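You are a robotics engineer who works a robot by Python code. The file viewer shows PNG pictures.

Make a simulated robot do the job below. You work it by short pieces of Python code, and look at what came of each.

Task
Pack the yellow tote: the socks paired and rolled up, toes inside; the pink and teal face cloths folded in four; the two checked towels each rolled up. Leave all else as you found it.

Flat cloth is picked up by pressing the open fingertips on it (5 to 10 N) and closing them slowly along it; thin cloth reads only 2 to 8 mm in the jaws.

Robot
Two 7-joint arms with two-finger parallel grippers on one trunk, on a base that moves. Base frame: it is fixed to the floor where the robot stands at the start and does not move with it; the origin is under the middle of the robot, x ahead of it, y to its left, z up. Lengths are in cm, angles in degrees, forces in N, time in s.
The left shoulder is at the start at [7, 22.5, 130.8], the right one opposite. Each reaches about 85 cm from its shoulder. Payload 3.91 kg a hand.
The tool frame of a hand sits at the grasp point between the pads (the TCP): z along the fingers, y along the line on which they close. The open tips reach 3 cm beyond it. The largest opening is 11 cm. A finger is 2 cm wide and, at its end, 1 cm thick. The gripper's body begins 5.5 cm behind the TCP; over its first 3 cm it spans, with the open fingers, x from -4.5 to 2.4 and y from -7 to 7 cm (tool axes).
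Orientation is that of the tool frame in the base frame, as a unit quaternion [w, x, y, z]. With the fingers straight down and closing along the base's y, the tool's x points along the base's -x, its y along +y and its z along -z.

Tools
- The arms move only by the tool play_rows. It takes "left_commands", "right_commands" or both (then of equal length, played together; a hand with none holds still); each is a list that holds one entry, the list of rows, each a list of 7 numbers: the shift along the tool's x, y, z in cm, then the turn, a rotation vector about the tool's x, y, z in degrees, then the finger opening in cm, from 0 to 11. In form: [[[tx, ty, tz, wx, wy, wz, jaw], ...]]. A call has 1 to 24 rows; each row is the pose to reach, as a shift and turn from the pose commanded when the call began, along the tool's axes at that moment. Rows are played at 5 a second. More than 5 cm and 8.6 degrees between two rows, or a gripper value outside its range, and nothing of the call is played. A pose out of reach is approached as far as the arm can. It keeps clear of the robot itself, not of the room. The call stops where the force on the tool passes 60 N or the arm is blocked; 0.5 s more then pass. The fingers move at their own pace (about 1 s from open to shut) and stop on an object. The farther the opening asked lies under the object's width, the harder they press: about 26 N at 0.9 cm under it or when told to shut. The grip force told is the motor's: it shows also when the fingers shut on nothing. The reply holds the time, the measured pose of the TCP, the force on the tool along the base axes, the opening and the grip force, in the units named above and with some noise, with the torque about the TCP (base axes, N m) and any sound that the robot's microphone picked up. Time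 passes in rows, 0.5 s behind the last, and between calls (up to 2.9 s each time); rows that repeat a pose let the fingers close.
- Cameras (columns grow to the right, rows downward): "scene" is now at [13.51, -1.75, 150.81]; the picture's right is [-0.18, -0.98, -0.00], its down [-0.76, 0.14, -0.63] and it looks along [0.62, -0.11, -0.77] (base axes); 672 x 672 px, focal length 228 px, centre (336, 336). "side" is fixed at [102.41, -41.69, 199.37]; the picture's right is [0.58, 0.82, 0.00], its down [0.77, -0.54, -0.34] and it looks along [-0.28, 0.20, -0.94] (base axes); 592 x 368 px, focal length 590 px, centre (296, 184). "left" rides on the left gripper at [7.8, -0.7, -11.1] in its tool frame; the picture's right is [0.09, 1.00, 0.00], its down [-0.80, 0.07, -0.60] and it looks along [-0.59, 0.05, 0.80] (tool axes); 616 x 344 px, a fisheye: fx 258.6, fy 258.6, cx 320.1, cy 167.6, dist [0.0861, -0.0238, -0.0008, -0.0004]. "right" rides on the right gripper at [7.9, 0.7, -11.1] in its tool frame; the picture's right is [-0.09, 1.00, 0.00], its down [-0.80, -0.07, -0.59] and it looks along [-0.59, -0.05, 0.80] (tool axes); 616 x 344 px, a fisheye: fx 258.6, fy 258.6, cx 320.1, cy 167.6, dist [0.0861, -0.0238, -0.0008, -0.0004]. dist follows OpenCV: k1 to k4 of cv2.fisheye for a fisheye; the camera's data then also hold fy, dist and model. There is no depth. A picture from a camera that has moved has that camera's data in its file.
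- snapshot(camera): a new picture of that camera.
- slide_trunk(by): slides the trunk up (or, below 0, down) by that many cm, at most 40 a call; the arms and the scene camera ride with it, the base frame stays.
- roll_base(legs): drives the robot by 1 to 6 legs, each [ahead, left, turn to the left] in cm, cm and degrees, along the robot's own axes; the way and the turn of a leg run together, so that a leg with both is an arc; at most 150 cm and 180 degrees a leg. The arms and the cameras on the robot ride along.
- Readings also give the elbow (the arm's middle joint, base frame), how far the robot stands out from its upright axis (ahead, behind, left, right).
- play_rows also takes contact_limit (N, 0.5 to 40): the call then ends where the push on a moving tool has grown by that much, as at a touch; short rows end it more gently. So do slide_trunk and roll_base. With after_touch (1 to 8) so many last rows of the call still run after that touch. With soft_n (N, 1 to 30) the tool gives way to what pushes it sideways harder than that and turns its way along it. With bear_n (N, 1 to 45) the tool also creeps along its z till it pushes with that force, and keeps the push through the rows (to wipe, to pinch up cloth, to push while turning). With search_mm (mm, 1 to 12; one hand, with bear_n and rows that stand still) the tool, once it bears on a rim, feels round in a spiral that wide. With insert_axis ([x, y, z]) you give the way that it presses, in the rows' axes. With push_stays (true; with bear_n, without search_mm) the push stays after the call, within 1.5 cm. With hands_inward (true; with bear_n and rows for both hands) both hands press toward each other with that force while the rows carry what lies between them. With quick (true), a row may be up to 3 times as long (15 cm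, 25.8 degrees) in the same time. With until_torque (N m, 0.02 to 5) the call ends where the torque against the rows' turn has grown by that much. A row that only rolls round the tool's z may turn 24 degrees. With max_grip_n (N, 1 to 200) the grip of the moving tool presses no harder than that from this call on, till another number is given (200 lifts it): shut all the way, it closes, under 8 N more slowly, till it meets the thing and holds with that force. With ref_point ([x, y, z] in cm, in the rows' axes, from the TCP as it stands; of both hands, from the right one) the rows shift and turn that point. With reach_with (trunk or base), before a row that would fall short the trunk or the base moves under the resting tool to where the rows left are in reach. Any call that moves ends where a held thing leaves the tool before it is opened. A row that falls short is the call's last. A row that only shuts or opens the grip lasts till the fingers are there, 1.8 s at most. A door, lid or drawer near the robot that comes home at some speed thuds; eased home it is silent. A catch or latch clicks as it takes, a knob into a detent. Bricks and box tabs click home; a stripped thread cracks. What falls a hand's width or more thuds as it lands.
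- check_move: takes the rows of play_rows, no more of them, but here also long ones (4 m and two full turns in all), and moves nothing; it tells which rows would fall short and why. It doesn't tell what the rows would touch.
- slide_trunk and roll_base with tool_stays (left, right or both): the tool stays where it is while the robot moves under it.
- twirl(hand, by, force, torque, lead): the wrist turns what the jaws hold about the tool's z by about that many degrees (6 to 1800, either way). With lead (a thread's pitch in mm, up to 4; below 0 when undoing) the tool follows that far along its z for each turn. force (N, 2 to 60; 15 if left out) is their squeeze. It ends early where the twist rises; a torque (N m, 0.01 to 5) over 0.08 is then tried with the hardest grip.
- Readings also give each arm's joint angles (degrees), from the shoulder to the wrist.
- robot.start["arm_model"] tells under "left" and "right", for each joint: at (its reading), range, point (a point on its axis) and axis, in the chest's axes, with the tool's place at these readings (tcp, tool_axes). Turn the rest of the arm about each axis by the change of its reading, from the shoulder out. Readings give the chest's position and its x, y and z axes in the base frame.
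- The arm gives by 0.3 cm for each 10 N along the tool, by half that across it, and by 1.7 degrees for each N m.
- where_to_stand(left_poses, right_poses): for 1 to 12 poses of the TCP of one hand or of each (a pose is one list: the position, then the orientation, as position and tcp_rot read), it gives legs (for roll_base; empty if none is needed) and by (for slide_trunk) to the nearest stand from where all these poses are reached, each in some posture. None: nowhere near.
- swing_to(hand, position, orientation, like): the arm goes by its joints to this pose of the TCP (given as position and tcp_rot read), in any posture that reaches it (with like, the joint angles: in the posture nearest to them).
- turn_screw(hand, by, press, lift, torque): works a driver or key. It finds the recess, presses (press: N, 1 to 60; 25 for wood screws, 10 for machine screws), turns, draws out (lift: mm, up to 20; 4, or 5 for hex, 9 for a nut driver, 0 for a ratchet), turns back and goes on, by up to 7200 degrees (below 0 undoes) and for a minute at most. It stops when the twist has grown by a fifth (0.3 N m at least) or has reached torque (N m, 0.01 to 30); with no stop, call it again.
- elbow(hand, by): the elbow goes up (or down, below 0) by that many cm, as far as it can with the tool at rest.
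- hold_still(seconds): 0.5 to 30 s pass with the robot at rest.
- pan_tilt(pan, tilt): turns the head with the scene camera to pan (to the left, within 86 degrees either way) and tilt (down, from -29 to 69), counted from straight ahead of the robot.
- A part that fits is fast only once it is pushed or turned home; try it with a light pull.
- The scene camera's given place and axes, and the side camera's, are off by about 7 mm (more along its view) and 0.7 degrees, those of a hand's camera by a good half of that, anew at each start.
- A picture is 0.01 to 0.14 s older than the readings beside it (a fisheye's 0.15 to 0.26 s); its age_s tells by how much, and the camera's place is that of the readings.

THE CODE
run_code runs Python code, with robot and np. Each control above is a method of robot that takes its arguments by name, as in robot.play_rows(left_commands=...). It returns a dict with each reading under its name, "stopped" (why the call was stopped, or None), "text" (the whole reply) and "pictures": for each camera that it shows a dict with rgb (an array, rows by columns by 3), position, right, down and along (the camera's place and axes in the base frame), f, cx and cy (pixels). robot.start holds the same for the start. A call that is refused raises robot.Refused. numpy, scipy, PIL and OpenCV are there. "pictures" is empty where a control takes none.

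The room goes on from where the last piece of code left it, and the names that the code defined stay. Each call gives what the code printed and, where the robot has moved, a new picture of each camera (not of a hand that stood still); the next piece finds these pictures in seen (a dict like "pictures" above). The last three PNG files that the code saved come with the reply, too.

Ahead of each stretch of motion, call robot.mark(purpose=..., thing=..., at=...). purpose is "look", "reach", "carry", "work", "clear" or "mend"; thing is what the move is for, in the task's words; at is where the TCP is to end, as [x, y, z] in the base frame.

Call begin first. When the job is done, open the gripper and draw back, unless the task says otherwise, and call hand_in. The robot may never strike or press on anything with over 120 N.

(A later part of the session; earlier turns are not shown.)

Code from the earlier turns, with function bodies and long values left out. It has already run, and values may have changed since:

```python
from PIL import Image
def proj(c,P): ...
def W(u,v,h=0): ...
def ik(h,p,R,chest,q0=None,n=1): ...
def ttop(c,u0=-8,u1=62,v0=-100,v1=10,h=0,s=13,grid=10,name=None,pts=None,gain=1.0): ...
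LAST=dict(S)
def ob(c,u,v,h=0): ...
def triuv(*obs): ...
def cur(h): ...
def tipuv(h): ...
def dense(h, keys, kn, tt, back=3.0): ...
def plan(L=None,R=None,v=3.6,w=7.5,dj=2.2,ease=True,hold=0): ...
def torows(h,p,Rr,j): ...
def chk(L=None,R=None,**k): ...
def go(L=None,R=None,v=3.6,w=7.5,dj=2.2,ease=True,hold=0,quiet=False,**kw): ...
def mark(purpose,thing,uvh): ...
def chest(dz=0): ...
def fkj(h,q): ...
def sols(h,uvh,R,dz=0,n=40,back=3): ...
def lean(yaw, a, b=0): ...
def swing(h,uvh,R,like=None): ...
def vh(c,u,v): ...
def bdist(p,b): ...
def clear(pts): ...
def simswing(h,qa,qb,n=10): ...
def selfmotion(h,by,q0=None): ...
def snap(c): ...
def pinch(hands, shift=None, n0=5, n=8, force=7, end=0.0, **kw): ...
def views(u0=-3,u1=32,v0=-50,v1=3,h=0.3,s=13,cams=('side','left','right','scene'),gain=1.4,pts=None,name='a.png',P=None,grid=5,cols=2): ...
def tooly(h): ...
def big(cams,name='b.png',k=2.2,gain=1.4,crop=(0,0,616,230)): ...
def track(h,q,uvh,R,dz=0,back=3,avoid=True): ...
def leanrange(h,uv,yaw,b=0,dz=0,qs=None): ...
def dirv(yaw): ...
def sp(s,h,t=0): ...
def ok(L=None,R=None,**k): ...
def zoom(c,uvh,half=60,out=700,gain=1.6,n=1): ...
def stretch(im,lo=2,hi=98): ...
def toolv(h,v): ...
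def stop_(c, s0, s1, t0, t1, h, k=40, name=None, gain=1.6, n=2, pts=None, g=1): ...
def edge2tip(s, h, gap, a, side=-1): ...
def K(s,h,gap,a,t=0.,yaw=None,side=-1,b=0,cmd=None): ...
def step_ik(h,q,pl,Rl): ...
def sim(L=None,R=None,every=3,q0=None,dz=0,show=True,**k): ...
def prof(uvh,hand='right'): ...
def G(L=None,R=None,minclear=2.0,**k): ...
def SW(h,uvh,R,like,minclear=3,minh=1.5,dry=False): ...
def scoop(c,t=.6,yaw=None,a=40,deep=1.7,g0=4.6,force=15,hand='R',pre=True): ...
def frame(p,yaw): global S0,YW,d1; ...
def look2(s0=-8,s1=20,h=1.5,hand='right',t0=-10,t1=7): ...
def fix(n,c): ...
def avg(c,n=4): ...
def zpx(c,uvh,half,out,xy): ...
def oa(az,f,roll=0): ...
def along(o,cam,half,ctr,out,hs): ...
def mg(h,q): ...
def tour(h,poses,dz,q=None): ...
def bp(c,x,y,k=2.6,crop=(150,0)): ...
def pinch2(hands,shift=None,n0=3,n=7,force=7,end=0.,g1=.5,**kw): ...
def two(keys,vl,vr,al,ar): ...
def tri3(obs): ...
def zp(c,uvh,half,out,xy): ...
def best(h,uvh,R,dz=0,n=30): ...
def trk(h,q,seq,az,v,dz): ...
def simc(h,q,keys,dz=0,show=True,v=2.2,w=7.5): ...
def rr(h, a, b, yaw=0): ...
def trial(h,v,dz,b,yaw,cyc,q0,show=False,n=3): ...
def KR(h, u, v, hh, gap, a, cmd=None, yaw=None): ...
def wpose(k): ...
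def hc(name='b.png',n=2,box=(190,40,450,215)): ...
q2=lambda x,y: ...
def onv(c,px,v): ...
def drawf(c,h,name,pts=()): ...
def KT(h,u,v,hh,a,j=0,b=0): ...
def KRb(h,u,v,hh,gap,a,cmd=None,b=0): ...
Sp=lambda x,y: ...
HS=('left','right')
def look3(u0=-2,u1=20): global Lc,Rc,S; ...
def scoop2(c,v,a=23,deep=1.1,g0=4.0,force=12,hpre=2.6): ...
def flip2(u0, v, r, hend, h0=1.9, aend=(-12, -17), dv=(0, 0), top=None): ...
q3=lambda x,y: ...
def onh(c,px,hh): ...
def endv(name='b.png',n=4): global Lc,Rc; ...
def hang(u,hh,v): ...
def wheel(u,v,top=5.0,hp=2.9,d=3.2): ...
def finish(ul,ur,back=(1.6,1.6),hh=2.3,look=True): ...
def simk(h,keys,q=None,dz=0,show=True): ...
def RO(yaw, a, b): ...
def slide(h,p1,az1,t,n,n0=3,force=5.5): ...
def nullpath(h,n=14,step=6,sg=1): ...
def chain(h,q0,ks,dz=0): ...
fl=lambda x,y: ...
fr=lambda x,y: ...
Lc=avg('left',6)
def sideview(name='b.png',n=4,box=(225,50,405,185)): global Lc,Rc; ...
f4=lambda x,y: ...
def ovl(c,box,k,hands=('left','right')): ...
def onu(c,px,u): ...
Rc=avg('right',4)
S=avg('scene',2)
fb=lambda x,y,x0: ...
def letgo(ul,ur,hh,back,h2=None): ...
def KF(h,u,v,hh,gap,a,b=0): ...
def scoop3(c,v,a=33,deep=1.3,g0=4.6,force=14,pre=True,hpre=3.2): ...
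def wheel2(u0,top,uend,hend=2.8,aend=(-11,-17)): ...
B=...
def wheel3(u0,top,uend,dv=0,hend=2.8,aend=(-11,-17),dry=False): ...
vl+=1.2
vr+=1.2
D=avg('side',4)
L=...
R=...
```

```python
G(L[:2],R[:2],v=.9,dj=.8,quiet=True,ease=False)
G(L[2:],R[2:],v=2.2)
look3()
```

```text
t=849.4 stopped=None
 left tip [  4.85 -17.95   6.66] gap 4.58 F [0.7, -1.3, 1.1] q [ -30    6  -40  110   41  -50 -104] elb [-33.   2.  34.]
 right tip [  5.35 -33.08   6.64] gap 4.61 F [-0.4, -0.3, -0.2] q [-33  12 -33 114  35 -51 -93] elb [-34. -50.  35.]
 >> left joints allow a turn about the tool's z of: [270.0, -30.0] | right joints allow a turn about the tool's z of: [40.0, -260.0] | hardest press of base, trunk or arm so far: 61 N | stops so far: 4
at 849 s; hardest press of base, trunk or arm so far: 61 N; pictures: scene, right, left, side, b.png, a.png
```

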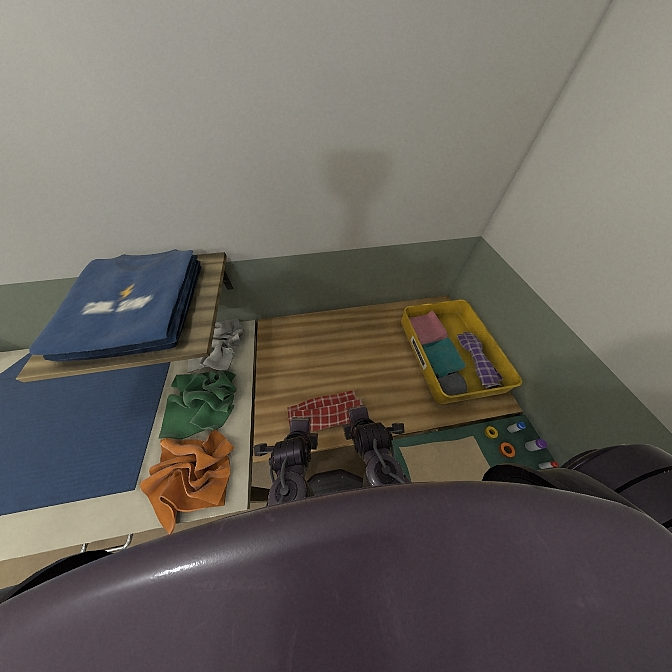

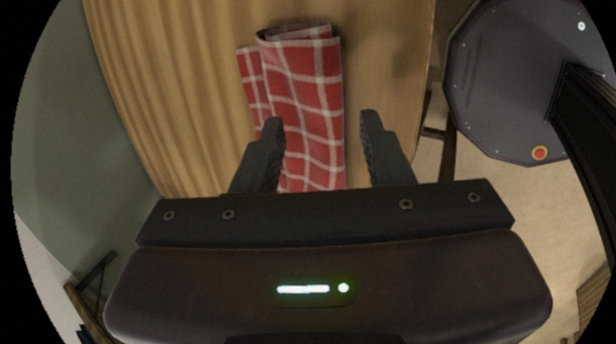

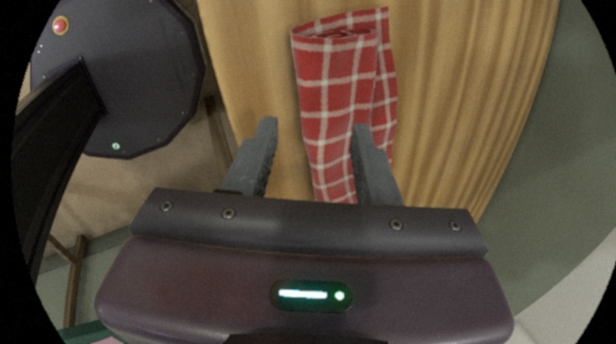

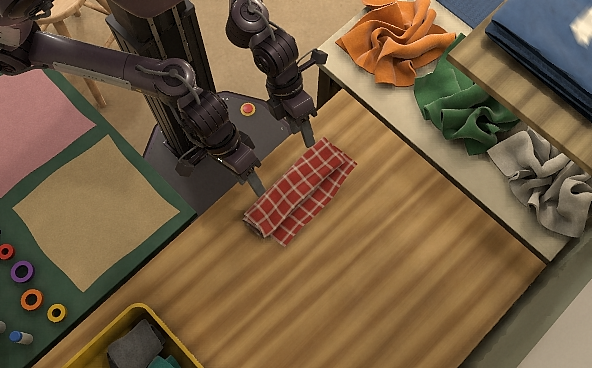

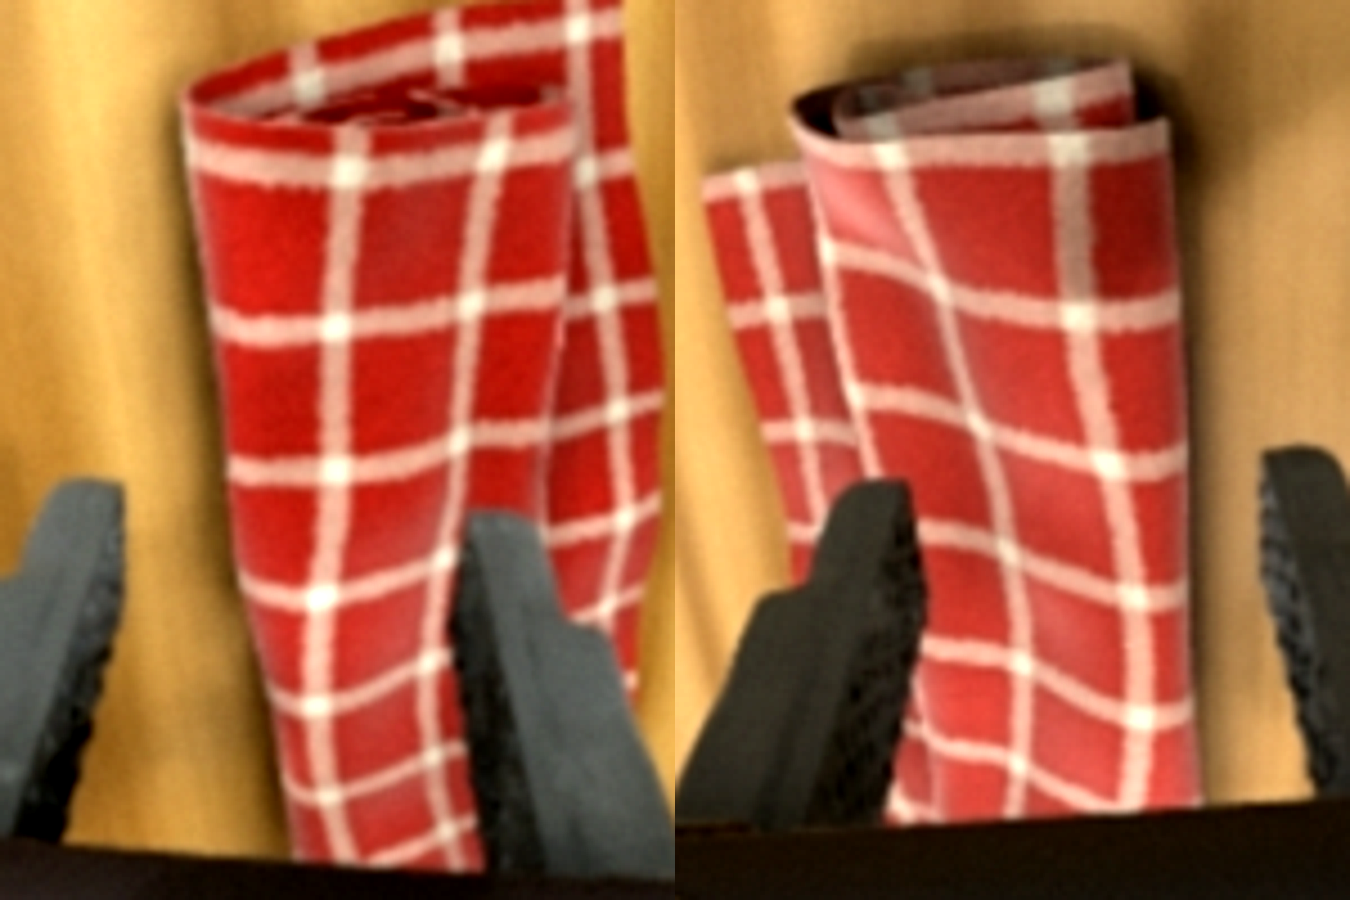

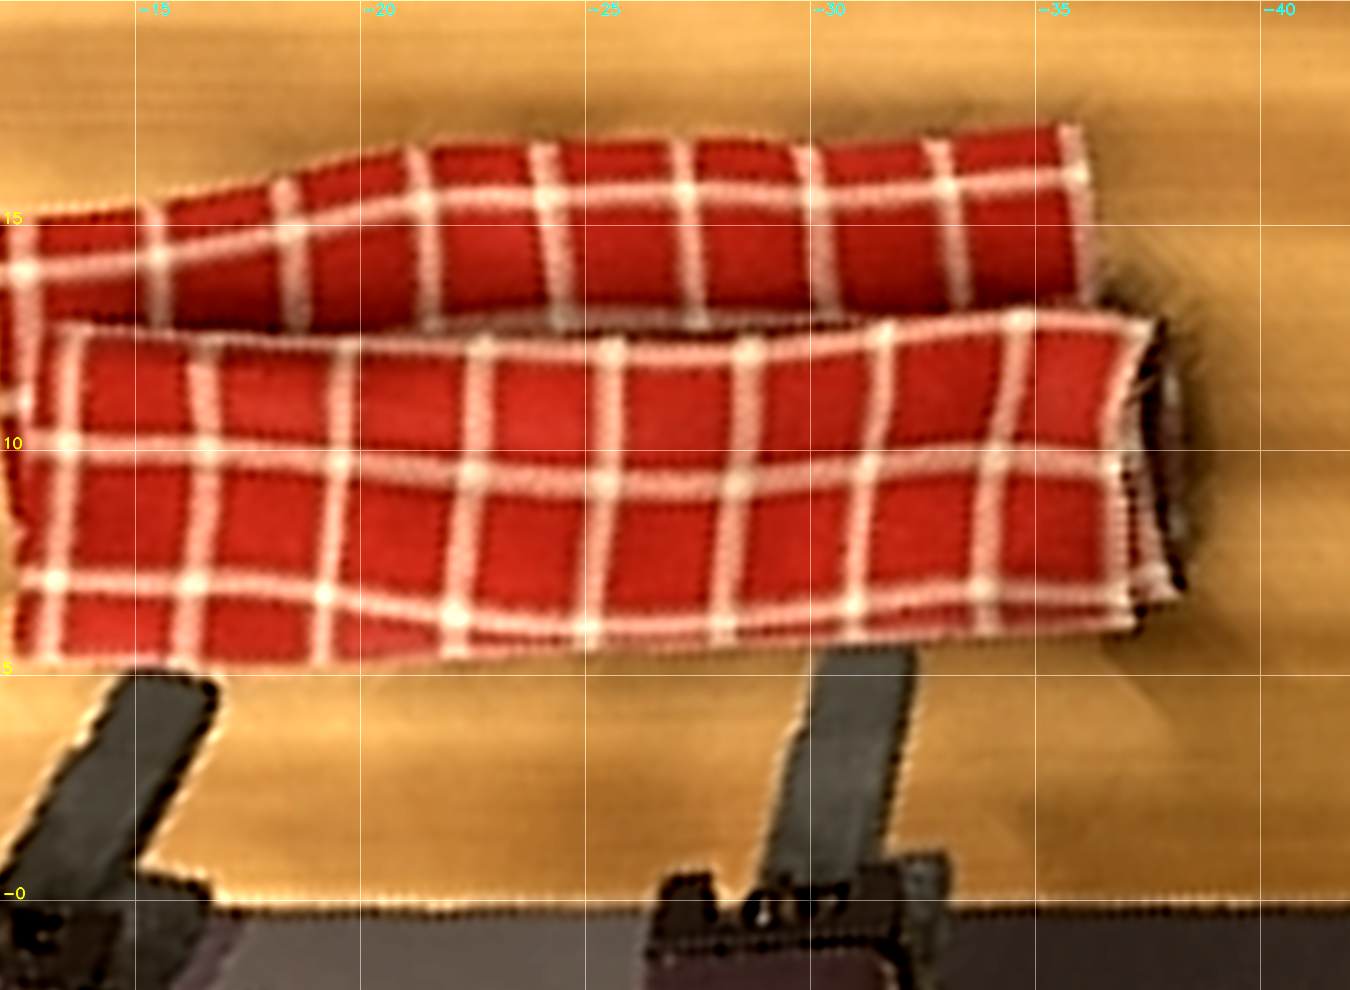

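```python
endv()
```

```text
at 849 s; hardest press of base, trunk or arm so far: 61 N; pictures: b.png
```

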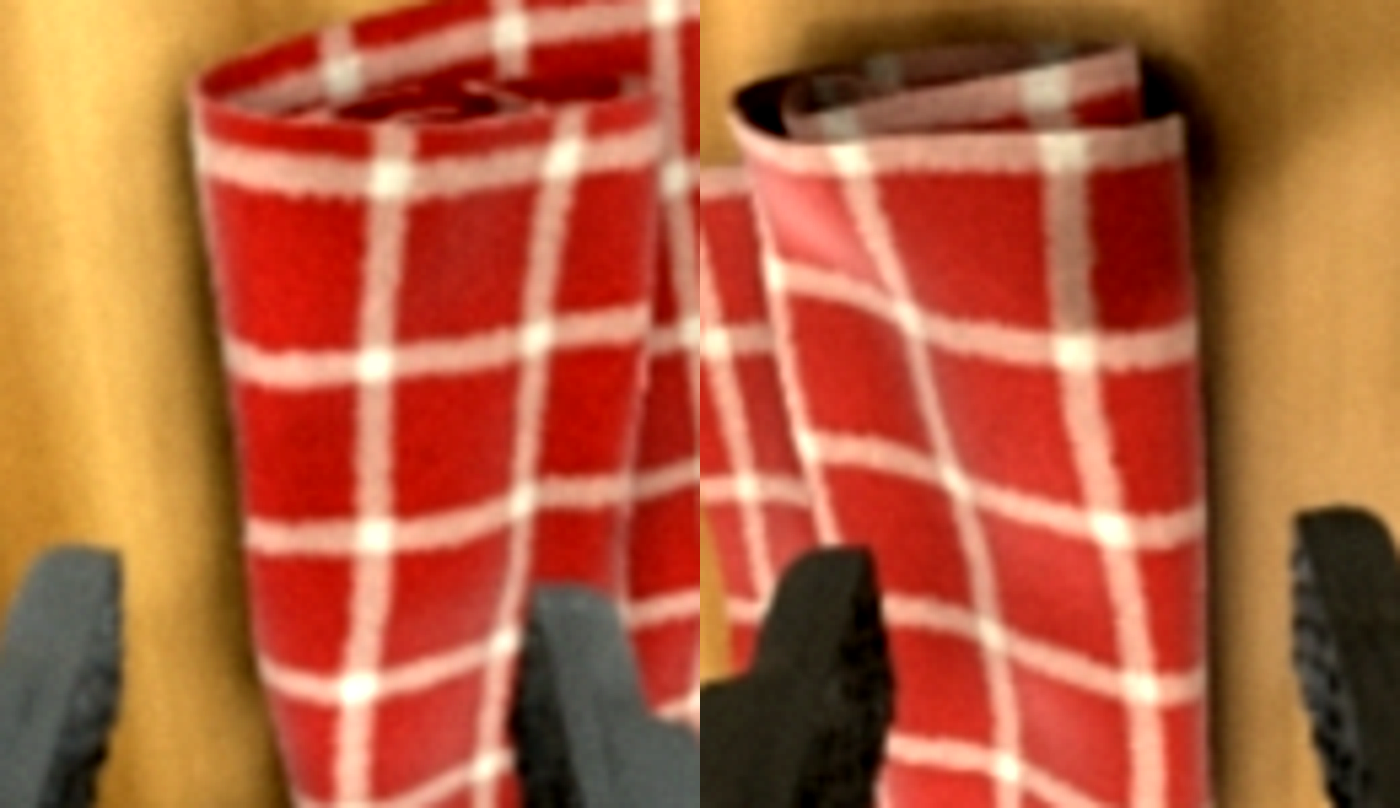

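```python
def sp(x,y,u1=20,v1=-12,s=45,h=.8): return tuple(proj(S,W(u1-y/s,v1-x/s,h)))
k=700/130
lp=lambda x,y:(x/k+255-.5,y/k+15-.5)
rp=lambda x,y:((x-700)/k+250-.5,y/k+15-.5)
for a,b in [((390,178),(55,580)),((375,365),(192,584)),((375,538),(325,594)),((357,690),(455,615)),((565,158),(67,442)),((537,335),(207,448)),((523,495),(340,458)),((503,640),(472,470))]:
    print('L',tri3([(Lc,lp(*a)),(S,sp(*b))]))
for a,b in [((1063,152),(1120,598)),((1075,352),(985,588)),((1108,527),(853,605)),((1143,688),(722,622)),((848,155),(1118,465)),((905,325),(995,455)),((955,478),(868,468)),((990,635),(737,485)),((810,447),(885,335)),((775,270),(1020,320))]:
    print('R',tri3([(Rc,rp(*a)),(S,sp(*b))]))
for hh in (0.8,1.5,2.2):
    print(hh,[onh(Lc,lp(*p),hh) for p in [(195,100),(228,360),(248,540),(262,680)]])
    print(hh,[onh(Rc,rp(*p),hh) for p in [(1183,125),(1195,340),(1203,520),(1205,690)]])
```

```text
L (array([  7.63, -13.87,   2.7 ]), [0.01, 0.01])
L (array([  7.44, -16.67,   2.21]), [0.05, 0.05])
L (array([  7.25, -19.53,   2.11]), [0.12, 0.12])
L (array([  6.78, -22.33,   1.95]), [0.15, 0.15])
L (array([ 10.55, -14.06,   2.4 ]), [0.04, 0.04])
L (array([ 10.33, -16.92,   1.9 ]), [0.03, 0.03])
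L (array([ 10.12, -19.75,   1.73]), [0.1, 0.1])
L (array([  9.83, -22.61,   1.54]), [0.12, 0.12])
R (array([  7.25, -37.52,   2.59]), [0.37, 0.37])
R (array([  7.42, -34.54,   2.08]), [0.44, 0.44])
R (array([  7.07, -31.64,   1.8 ]), [0.53, 0.53])
R (array([  6.66, -28.63,   1.42]), [0.53, 0.53])
R (array([ 10.27, -37.52,   3.04]), [0.35, 0.35])
R (array([ 10.29, -34.7 ,   2.01]), [0.39, 0.39])
R (array([  9.96, -31.89,   1.47]), [0.5, 0.5])
R (array([  9.61, -28.95,   1.31]), [0.51, 0.51])
R (array([ 12.84, -32.18,   1.46]), [0.4, 0.4])
R (array([ 13.1 , -35.19,   1.41]), [0.43, 0.43])
0.8 [array([  5.78, -12.83,   0.8 ]), array([  5.8 , -16.62,   0.8 ]), array([  5.76, -19.62,   0.8 ]), array([  5.69, -22.28,   0.8 ])]
0.8 [array([  6.33, -37.99,   0.8 ]), array([  6.19, -34.91,   0.8 ]), array([  6.07, -32.05,   0.8 ]), array([  6.01, -28.97,   0.8 ])]
1.5 [array([  5.54, -12.68,   1.5 ]), array([  5.56, -16.33,   1.5 ]), array([  5.52, -19.22,   1.5 ]), array([  5.45, -21.78,   1.5 ])]
1.5 [array([  6.05, -38.12,   1.5 ]), array([  5.91, -35.16,   1.5 ]), array([  5.79, -32.41,   1.5 ]), array([  5.74, -29.45,   1.5 ])]
2.2 [array([  5.31, -12.53,   2.2 ]), array([  5.33, -16.04,   2.2 ]), array([  5.29, -18.81,   2.2 ]), array([  5.22, -21.27,   2.2 ])]
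2.2 [array([  5.76, -38.25,   2.2 ]), array([  5.62, -35.41,   2.2 ]), array([  5.51, -32.77,   2.2 ]), array([  5.46, -29.93,   2.2 ])]
at 849 s; hardest press of base, trunk or arm so far: 61 N; pictures: none, as the robot has not moved
```

```python
r=scoop3((5.5,5.8),(vl,vr),a=28,deep=1.4,g0=4.9,pre=False)
look3()
```

```text
t=854.4 stopped=None
 left tip [  7.44 -17.66   0.88] gap 1.07 F [0.1, -2.5, 1.4] q [-26   4 -34  97  28 -41 -94] elb [-32.   1.  33.]
 right tip [  7.82 -33.14   1.09] gap 0.55 F [-0.5, 0.6, 2.8] q [-29   9 -29 101  25 -41 -87] elb [-32. -49.  33.]
 >> left joints allow a turn about the tool's z of: [240.0, -30.0] | right joints allow a turn about the tool's z of: [40.0, -240.0] | hardest press of base, trunk or arm so far: 61 N | stops so far: 4
grip 13.2 13.6
at 855 s; hardest press of base, trunk or arm so far: 61 N; pictures: scene, right, left, side, b.png, a.png
```

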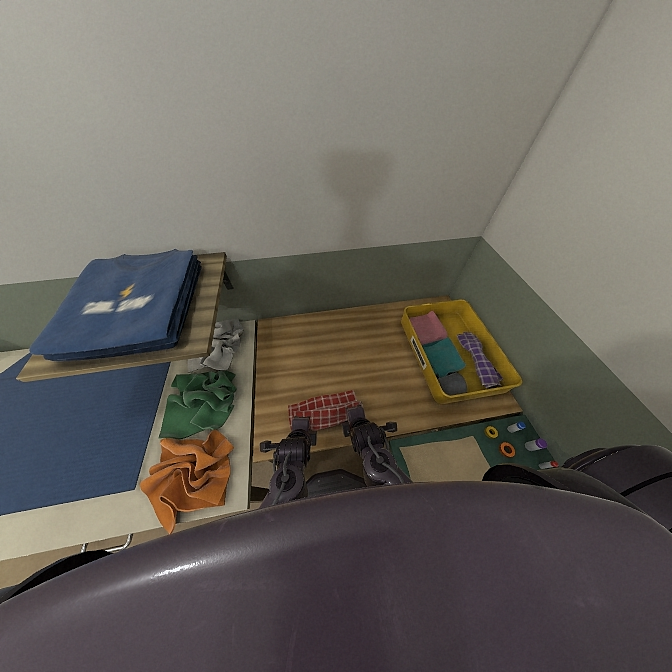

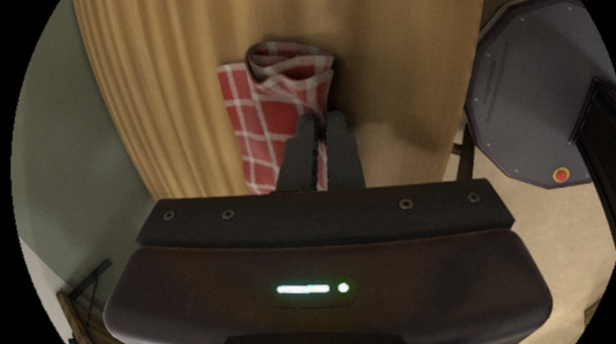

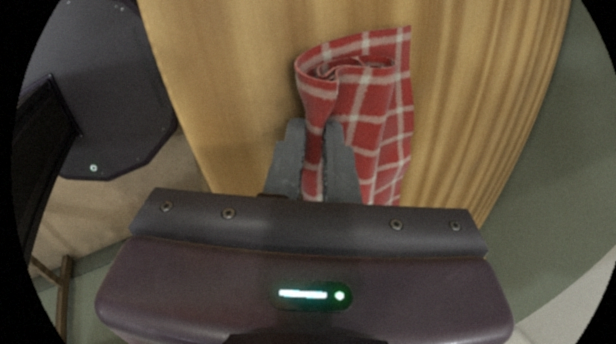

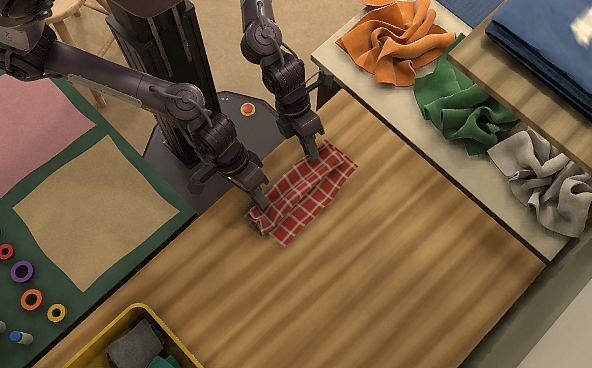

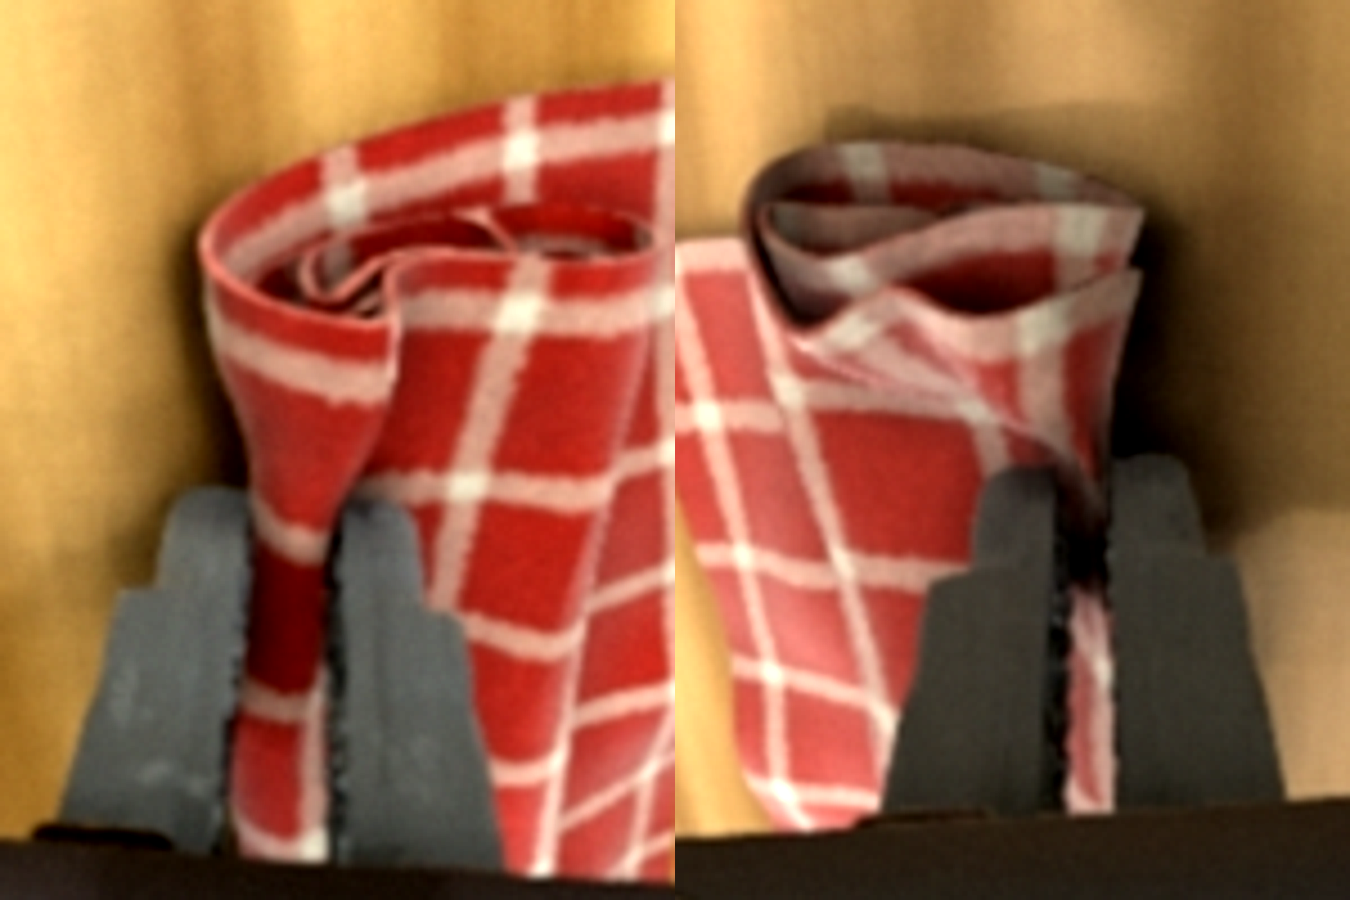

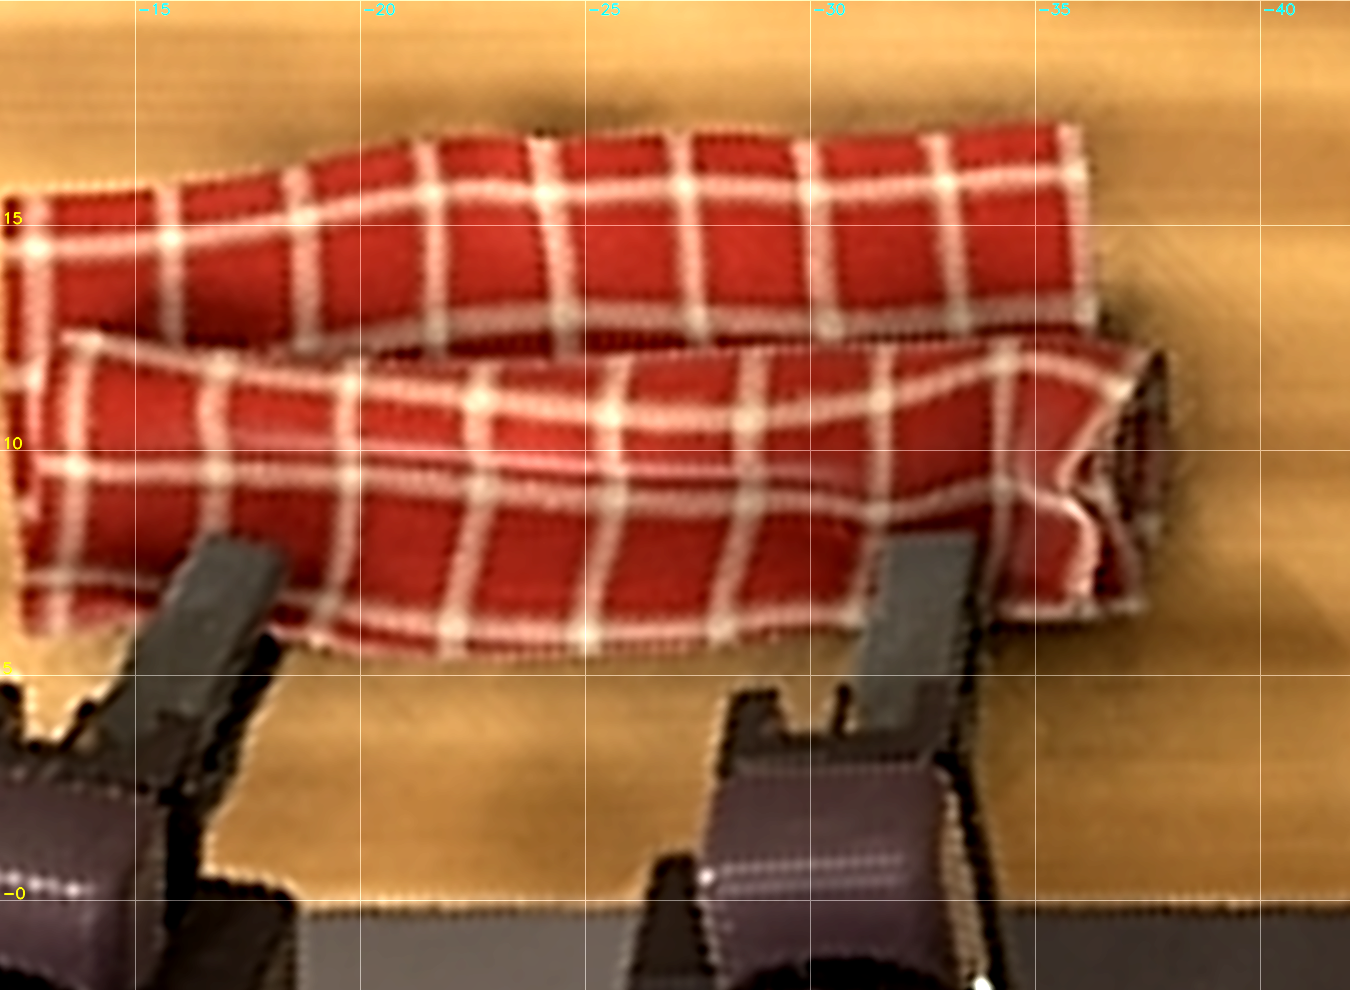

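```python
print(wheel3(u0=(9.9,10.1),top=(5.3,5.3),uend=(16.2,16.4),dv=0,aend=(-10,-16),dry=True))
```

```text
15 rows: every row is in reach
l 0 err 0.0 [-25   4 -34  97  28 -43 -95] elb [-31.   1.  32.] (10.9, 'table', 4)
l 3 err 0.0 [ -14    2  -37   97   39  -68 -103] elb [-26.  -0.  31.] (15.0, 'table', 4)
l 6 err 0.0 [   2    1  -41   86   43  -94 -102] elb [-17.  -1.  30.] (16.4, 'Lshelf', 3)
l 9 err 0.0 [  10   -3  -39   75   40 -101 -103] elb [-13.  -3.  31.] (16.0, 'Lshelf', 3)
l 12 err 0.3 [ 11  -5 -28  72   6 -96 -78] elb [-13.  -3.  32.] (14.2, 'Lshelf', 3)
l 14 err 0.2 [ 13  -5 -23  67 -17 -92 -60] elb [-11.  -3.  32.] (11.6, 'Lshelf', 3)
left worst (10.9, 'table', 4)
r 0 err 0.0 [-28   9 -28 102  24 -44 -87] elb [-32. -48.  33.] (11.0, 'table', 4)
r 3 err 0.0 [-19   6 -27 103  26 -68 -91] elb [-28. -47.  32.] (15.0, 'table', 4)
r 6 err 0.0 [ -7   2 -24  95  24 -93 -93] elb [-22. -45.  30.] (16.6, 'table', 4)
r 9 err 0.0 [   6   -3  -20   78   22 -104  -94] elb [-15. -43.  31.] (15.9, 'table', 4)
r 12 err 0.1 [  12   -5  -18   70   21 -101  -95] elb [-12. -42.  32.] (14.8, 'table', 4)
r 14 err 0.3 [ 12  -5 -14  68   4 -96 -82] elb [-12. -42.  32.] (13.7, 'table', 4)
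right worst (11.0, 'table', 4)
{'left': (array([ 13.28451766,  -5.48532956, -23.09144891,  66.6592685 ,
       -16.6134291 , -91.70438805, -60.11376432]), (10.9, 'table', 4), np.float64(0.3)), 'right': (array([ 11.99492363,  -5.3546953 , -13.74112876,  67.80780332,
         4.21068673, -96.29590882, -82.2705276 ]), (11.0, 'table', 4), np.float64(0.3))}
at 855 s; hardest press of base, trunk or arm so far: 61 N; pictures: scene, side
```

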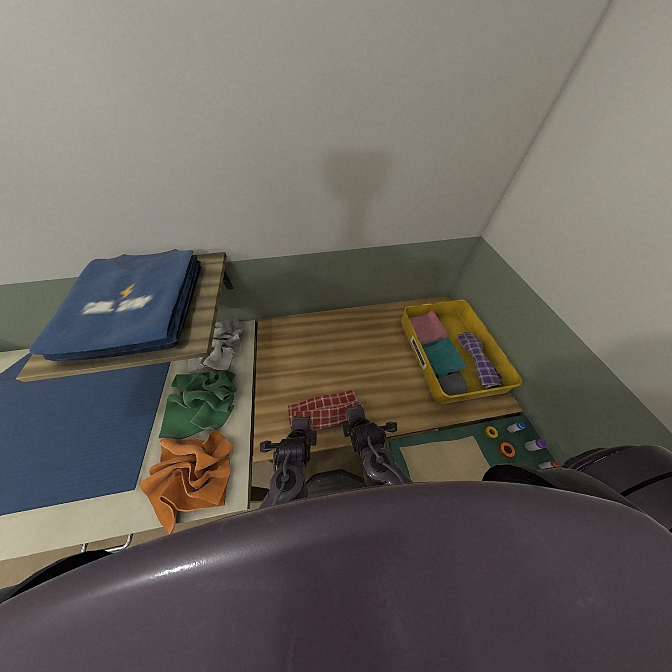

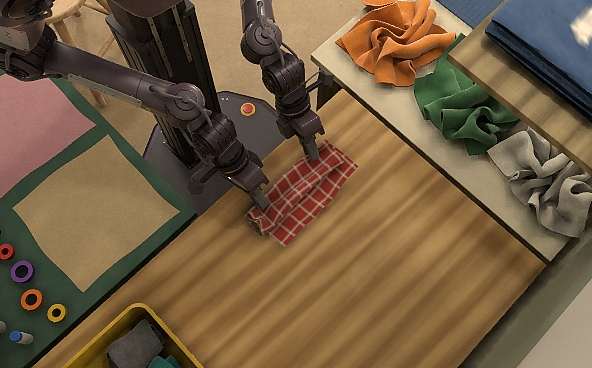

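```python
def wheel4(u0,top,uend,lean=(-9,-15),hend=2.8,aend=(-7,-13),dry=False):
    t=[tipuv(h) for h in HS];K_=[]
    for i,h in enumerate(HS):
        l=h=='left';u=u0[i];T=top[i];e=uend[i];A=lean[i]
        ks=[((t[i][0]+u-.7)/2,2.5,22,0),(u-.7,T-1,9,-1),(u-.2,T-.1,-5,-2),(u+1,T,A,-2.5),(u+(e-u)*.5,T-.25,A,-2.5),(u+(e-u)*.82,T-1.2,A+1,-2.5),(e,hend,aend[i],-2.5)]
        K_.append([KT(h,uu,(vl,vr)[i],z,a,0,b if l else 0) for uu,z,a,b in ks])
    if dry: print(ok(K_[0],K_[1],v=1.25,w=7));return sim(K_[0],K_[1],v=1.25,w=7,every=3)
    mark('work','red checked towel: roll',((uend[0]+uend[1])/2,(vl+vr)/2,hend))
    return G(K_[0],K_[1],v=1.25,w=7)
o=wheel4(u0=(9.9,10.1),top=(5.3,5.3),uend=(16.2,16.4),dry=True)
if max(o[h][2] for h in o)<=0.3:
    r=wheel4(u0=(9.9,10.1),top=(5.3,5.3),uend=(16.2,16.4))
    look3(4,26)
```

```text
14 rows: every row is in reach
l 0 err 0.0 [-25   3 -34  97  29 -44 -96] elb [-31.   1.  32.] (11.0, 'table', 4)
l 3 err 0.0 [ -13    2  -38   97   40  -71 -103] elb [-25.   0.  31.] (15.2, 'table', 4)
l 6 err 0.0 [   3    1  -41   86   42  -95 -102] elb [-17.  -1.  31.] (16.1, 'Lshelf', 3)
l 9 err 0.0 [   8   -3  -37   77   39  -97 -103] elb [-14.  -3.  31.] (15.4, 'Lshelf', 3)
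l 12 err 0.3 [ 10  -4 -27  72   3 -91 -76] elb [-13.  -3.  31.] (13.6, 'Lshelf', 3)
l 13 err 0.3 [ 10  -5 -27  71   2 -90 -76] elb [-13.  -3.  31.] (13.5, 'Lshelf', 3)
left worst (11.0, 'table', 4)
r 0 err 0.0 [-28   8 -28 102  24 -45 -87] elb [-32. -48.  33.] (11.1, 'table', 4)
r 3 err 0.0 [-18   6 -27 102  25 -71 -91] elb [-28. -47.  31.] (15.2, 'table', 4)
r 6 err 0.0 [ -5   1 -24  93  24 -95 -93] elb [-21. -45.  30.] (16.6, 'table', 4)
r 9 err 0.0 [   5   -3  -20   80   22 -101  -94] elb [-15. -43.  31.] (16.0, 'table', 4)
r 12 err 0.2 [  9  -5 -16  72   9 -96 -85] elb [-13. -42.  31.] (14.4, 'table', 4)
r 13 err 0.3 [ 10  -5 -12  71  -9 -94 -71] elb [-13. -42.  31.] (13.9, 'table', 4)
right worst (11.1, 'table', 4)
t=857.9 stopped=None
 left tip [ 16.22 -17.61   2.79] gap 1.07 F [0.4, -1.6, 2.1] q [  10   -7  -31   70   34  -89 -103] elb [-13.  -5.  32.]
 right tip [ 16.32 -33.22   2.58] gap 0.46 F [-0.2, 0.2, -1.2] q [ 10  -5 -18  71  20 -95 -94] elb [-13. -42.  31.]
 >> left joints allow a turn about the tool's z of: [240.0, 0.0] | right joints allow a turn about the tool's z of: [70.0, -170.0] | hardest press of base, trunk or arm so far: 61 N | stops so far: 4
at 858 s; hardest press of base, trunk or arm so far: 61 N; pictures: scene, right, left, side, b.png, a.png
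```

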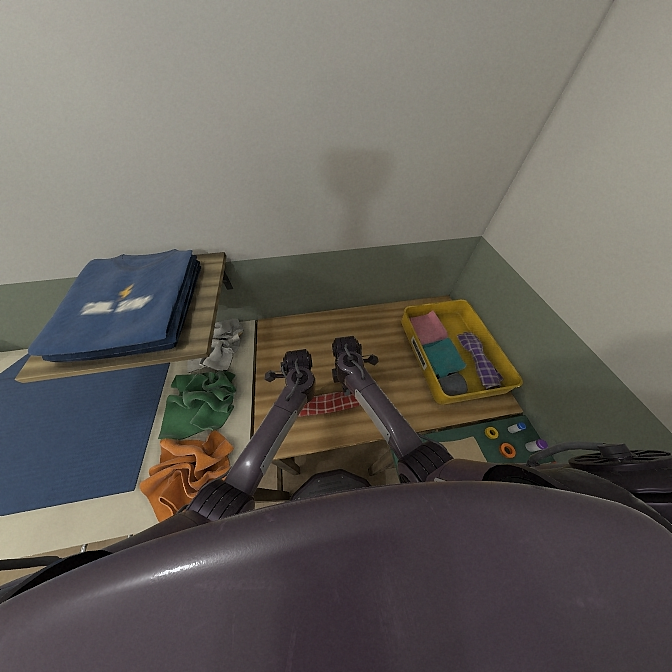

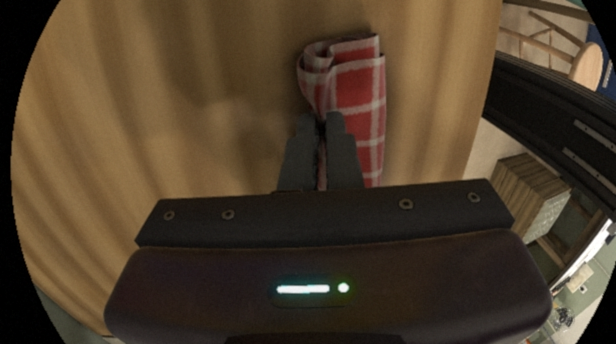

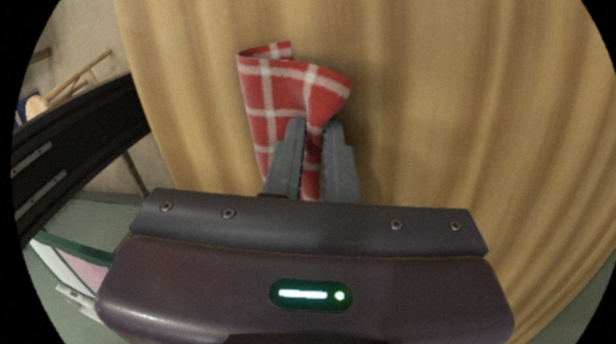

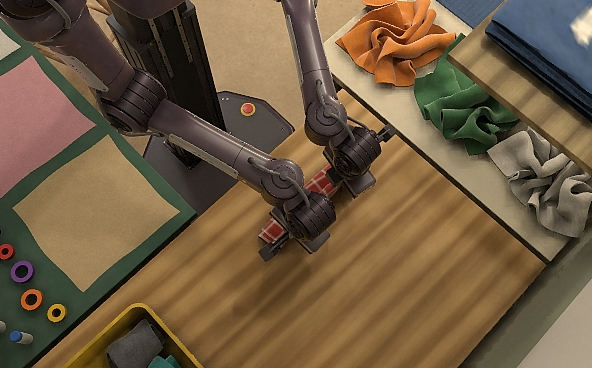

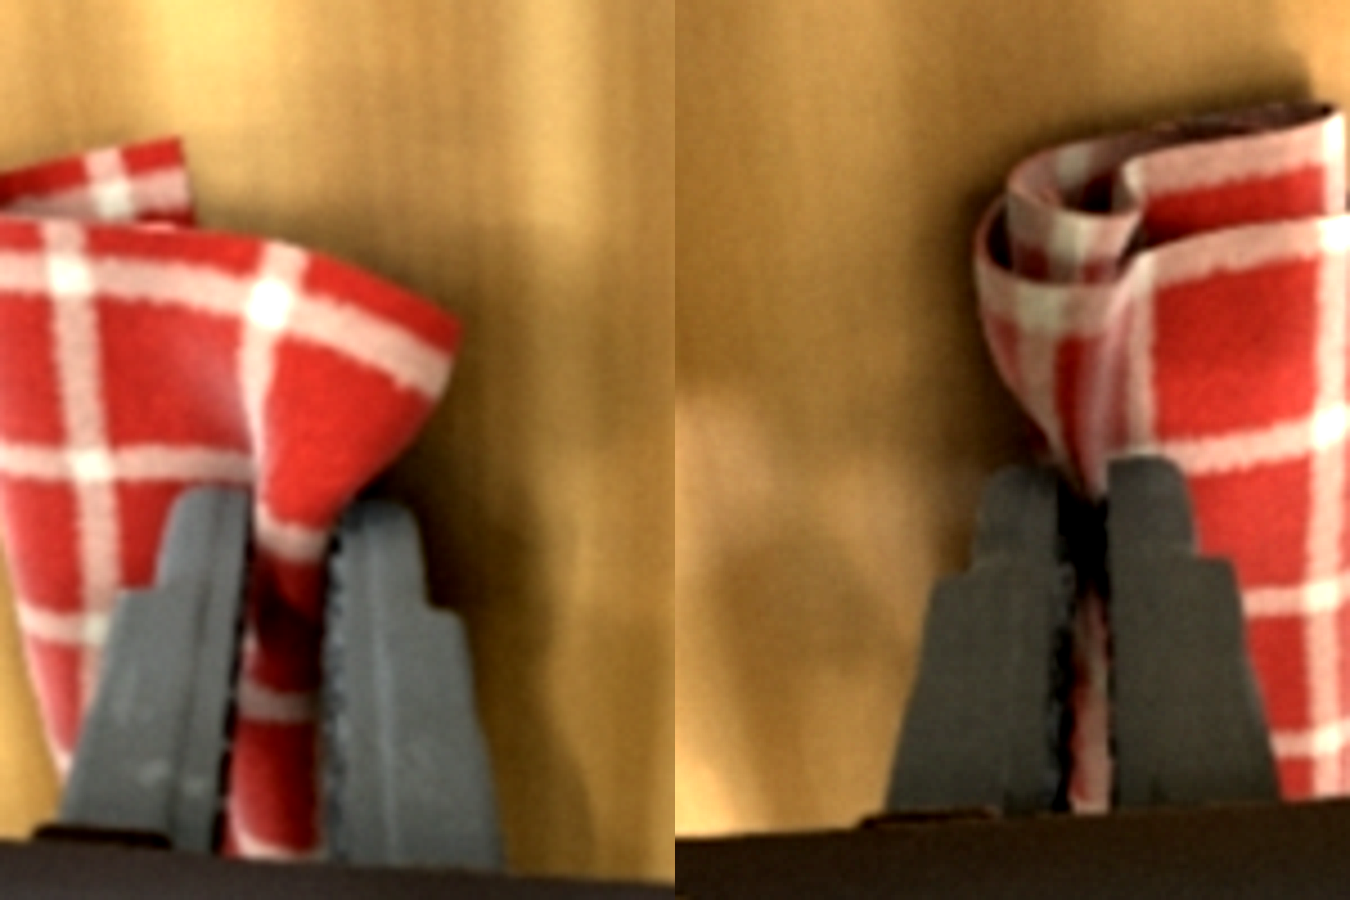

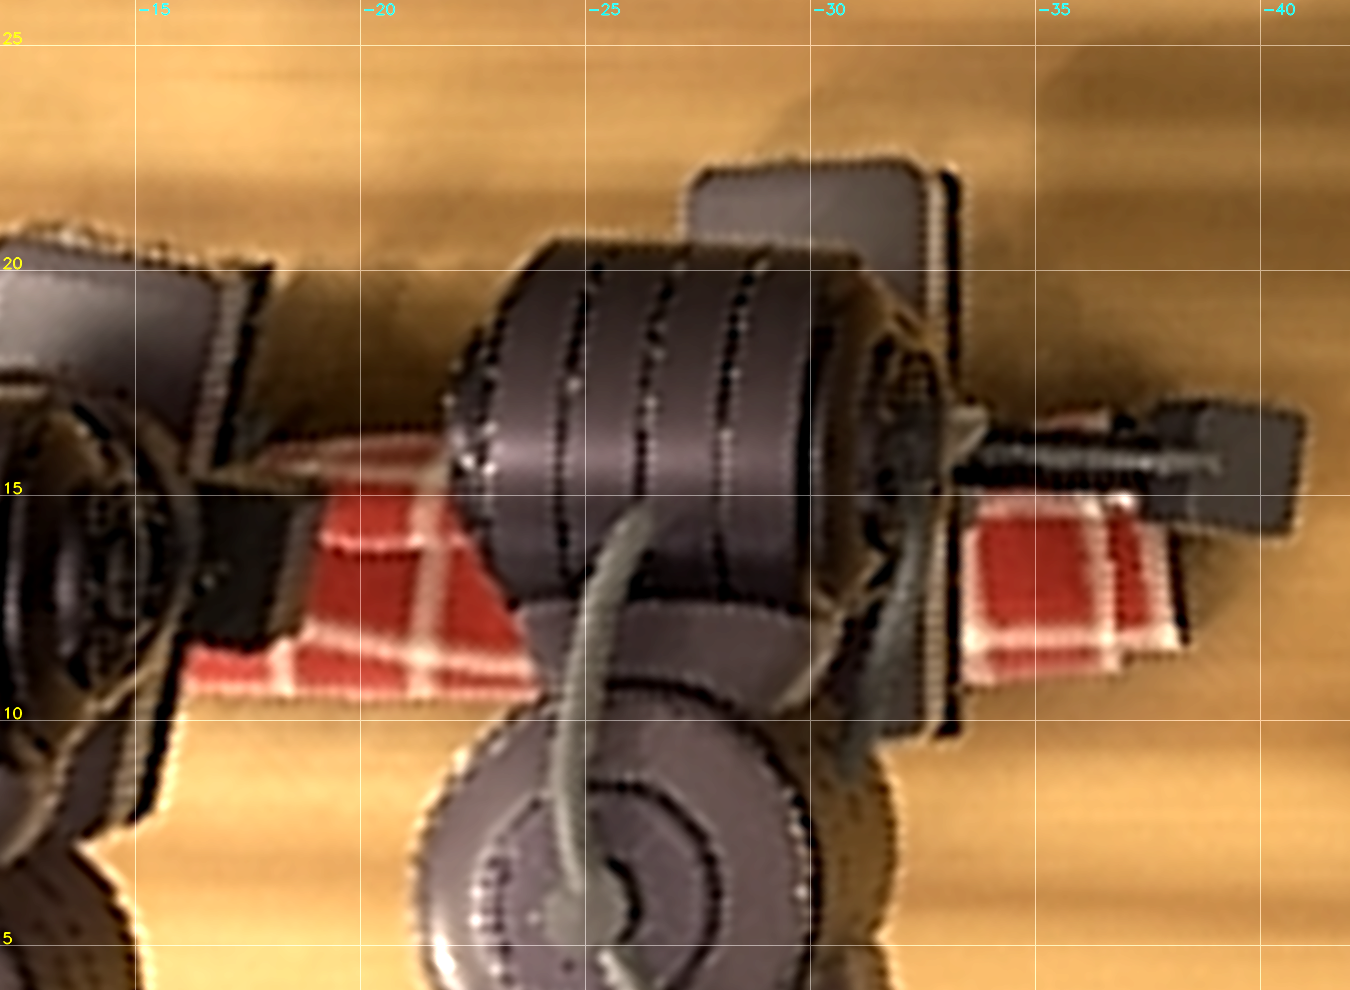

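```python
C=avg('scene',10)
a=stretch(ttop(C,2,54,-98,-58,1.5,20,5))
Image.fromarray(a).save('a.png')
b=np.array(Image.fromarray(C['rgb'][285:415,395:535]).resize((980,910),Image.BICUBIC))
Image.fromarray(stretch(b)).save('b.png')
```

```text
at 858 s; hardest press of base, trunk or arm so far: 61 N; pictures: a.png, b.png
```

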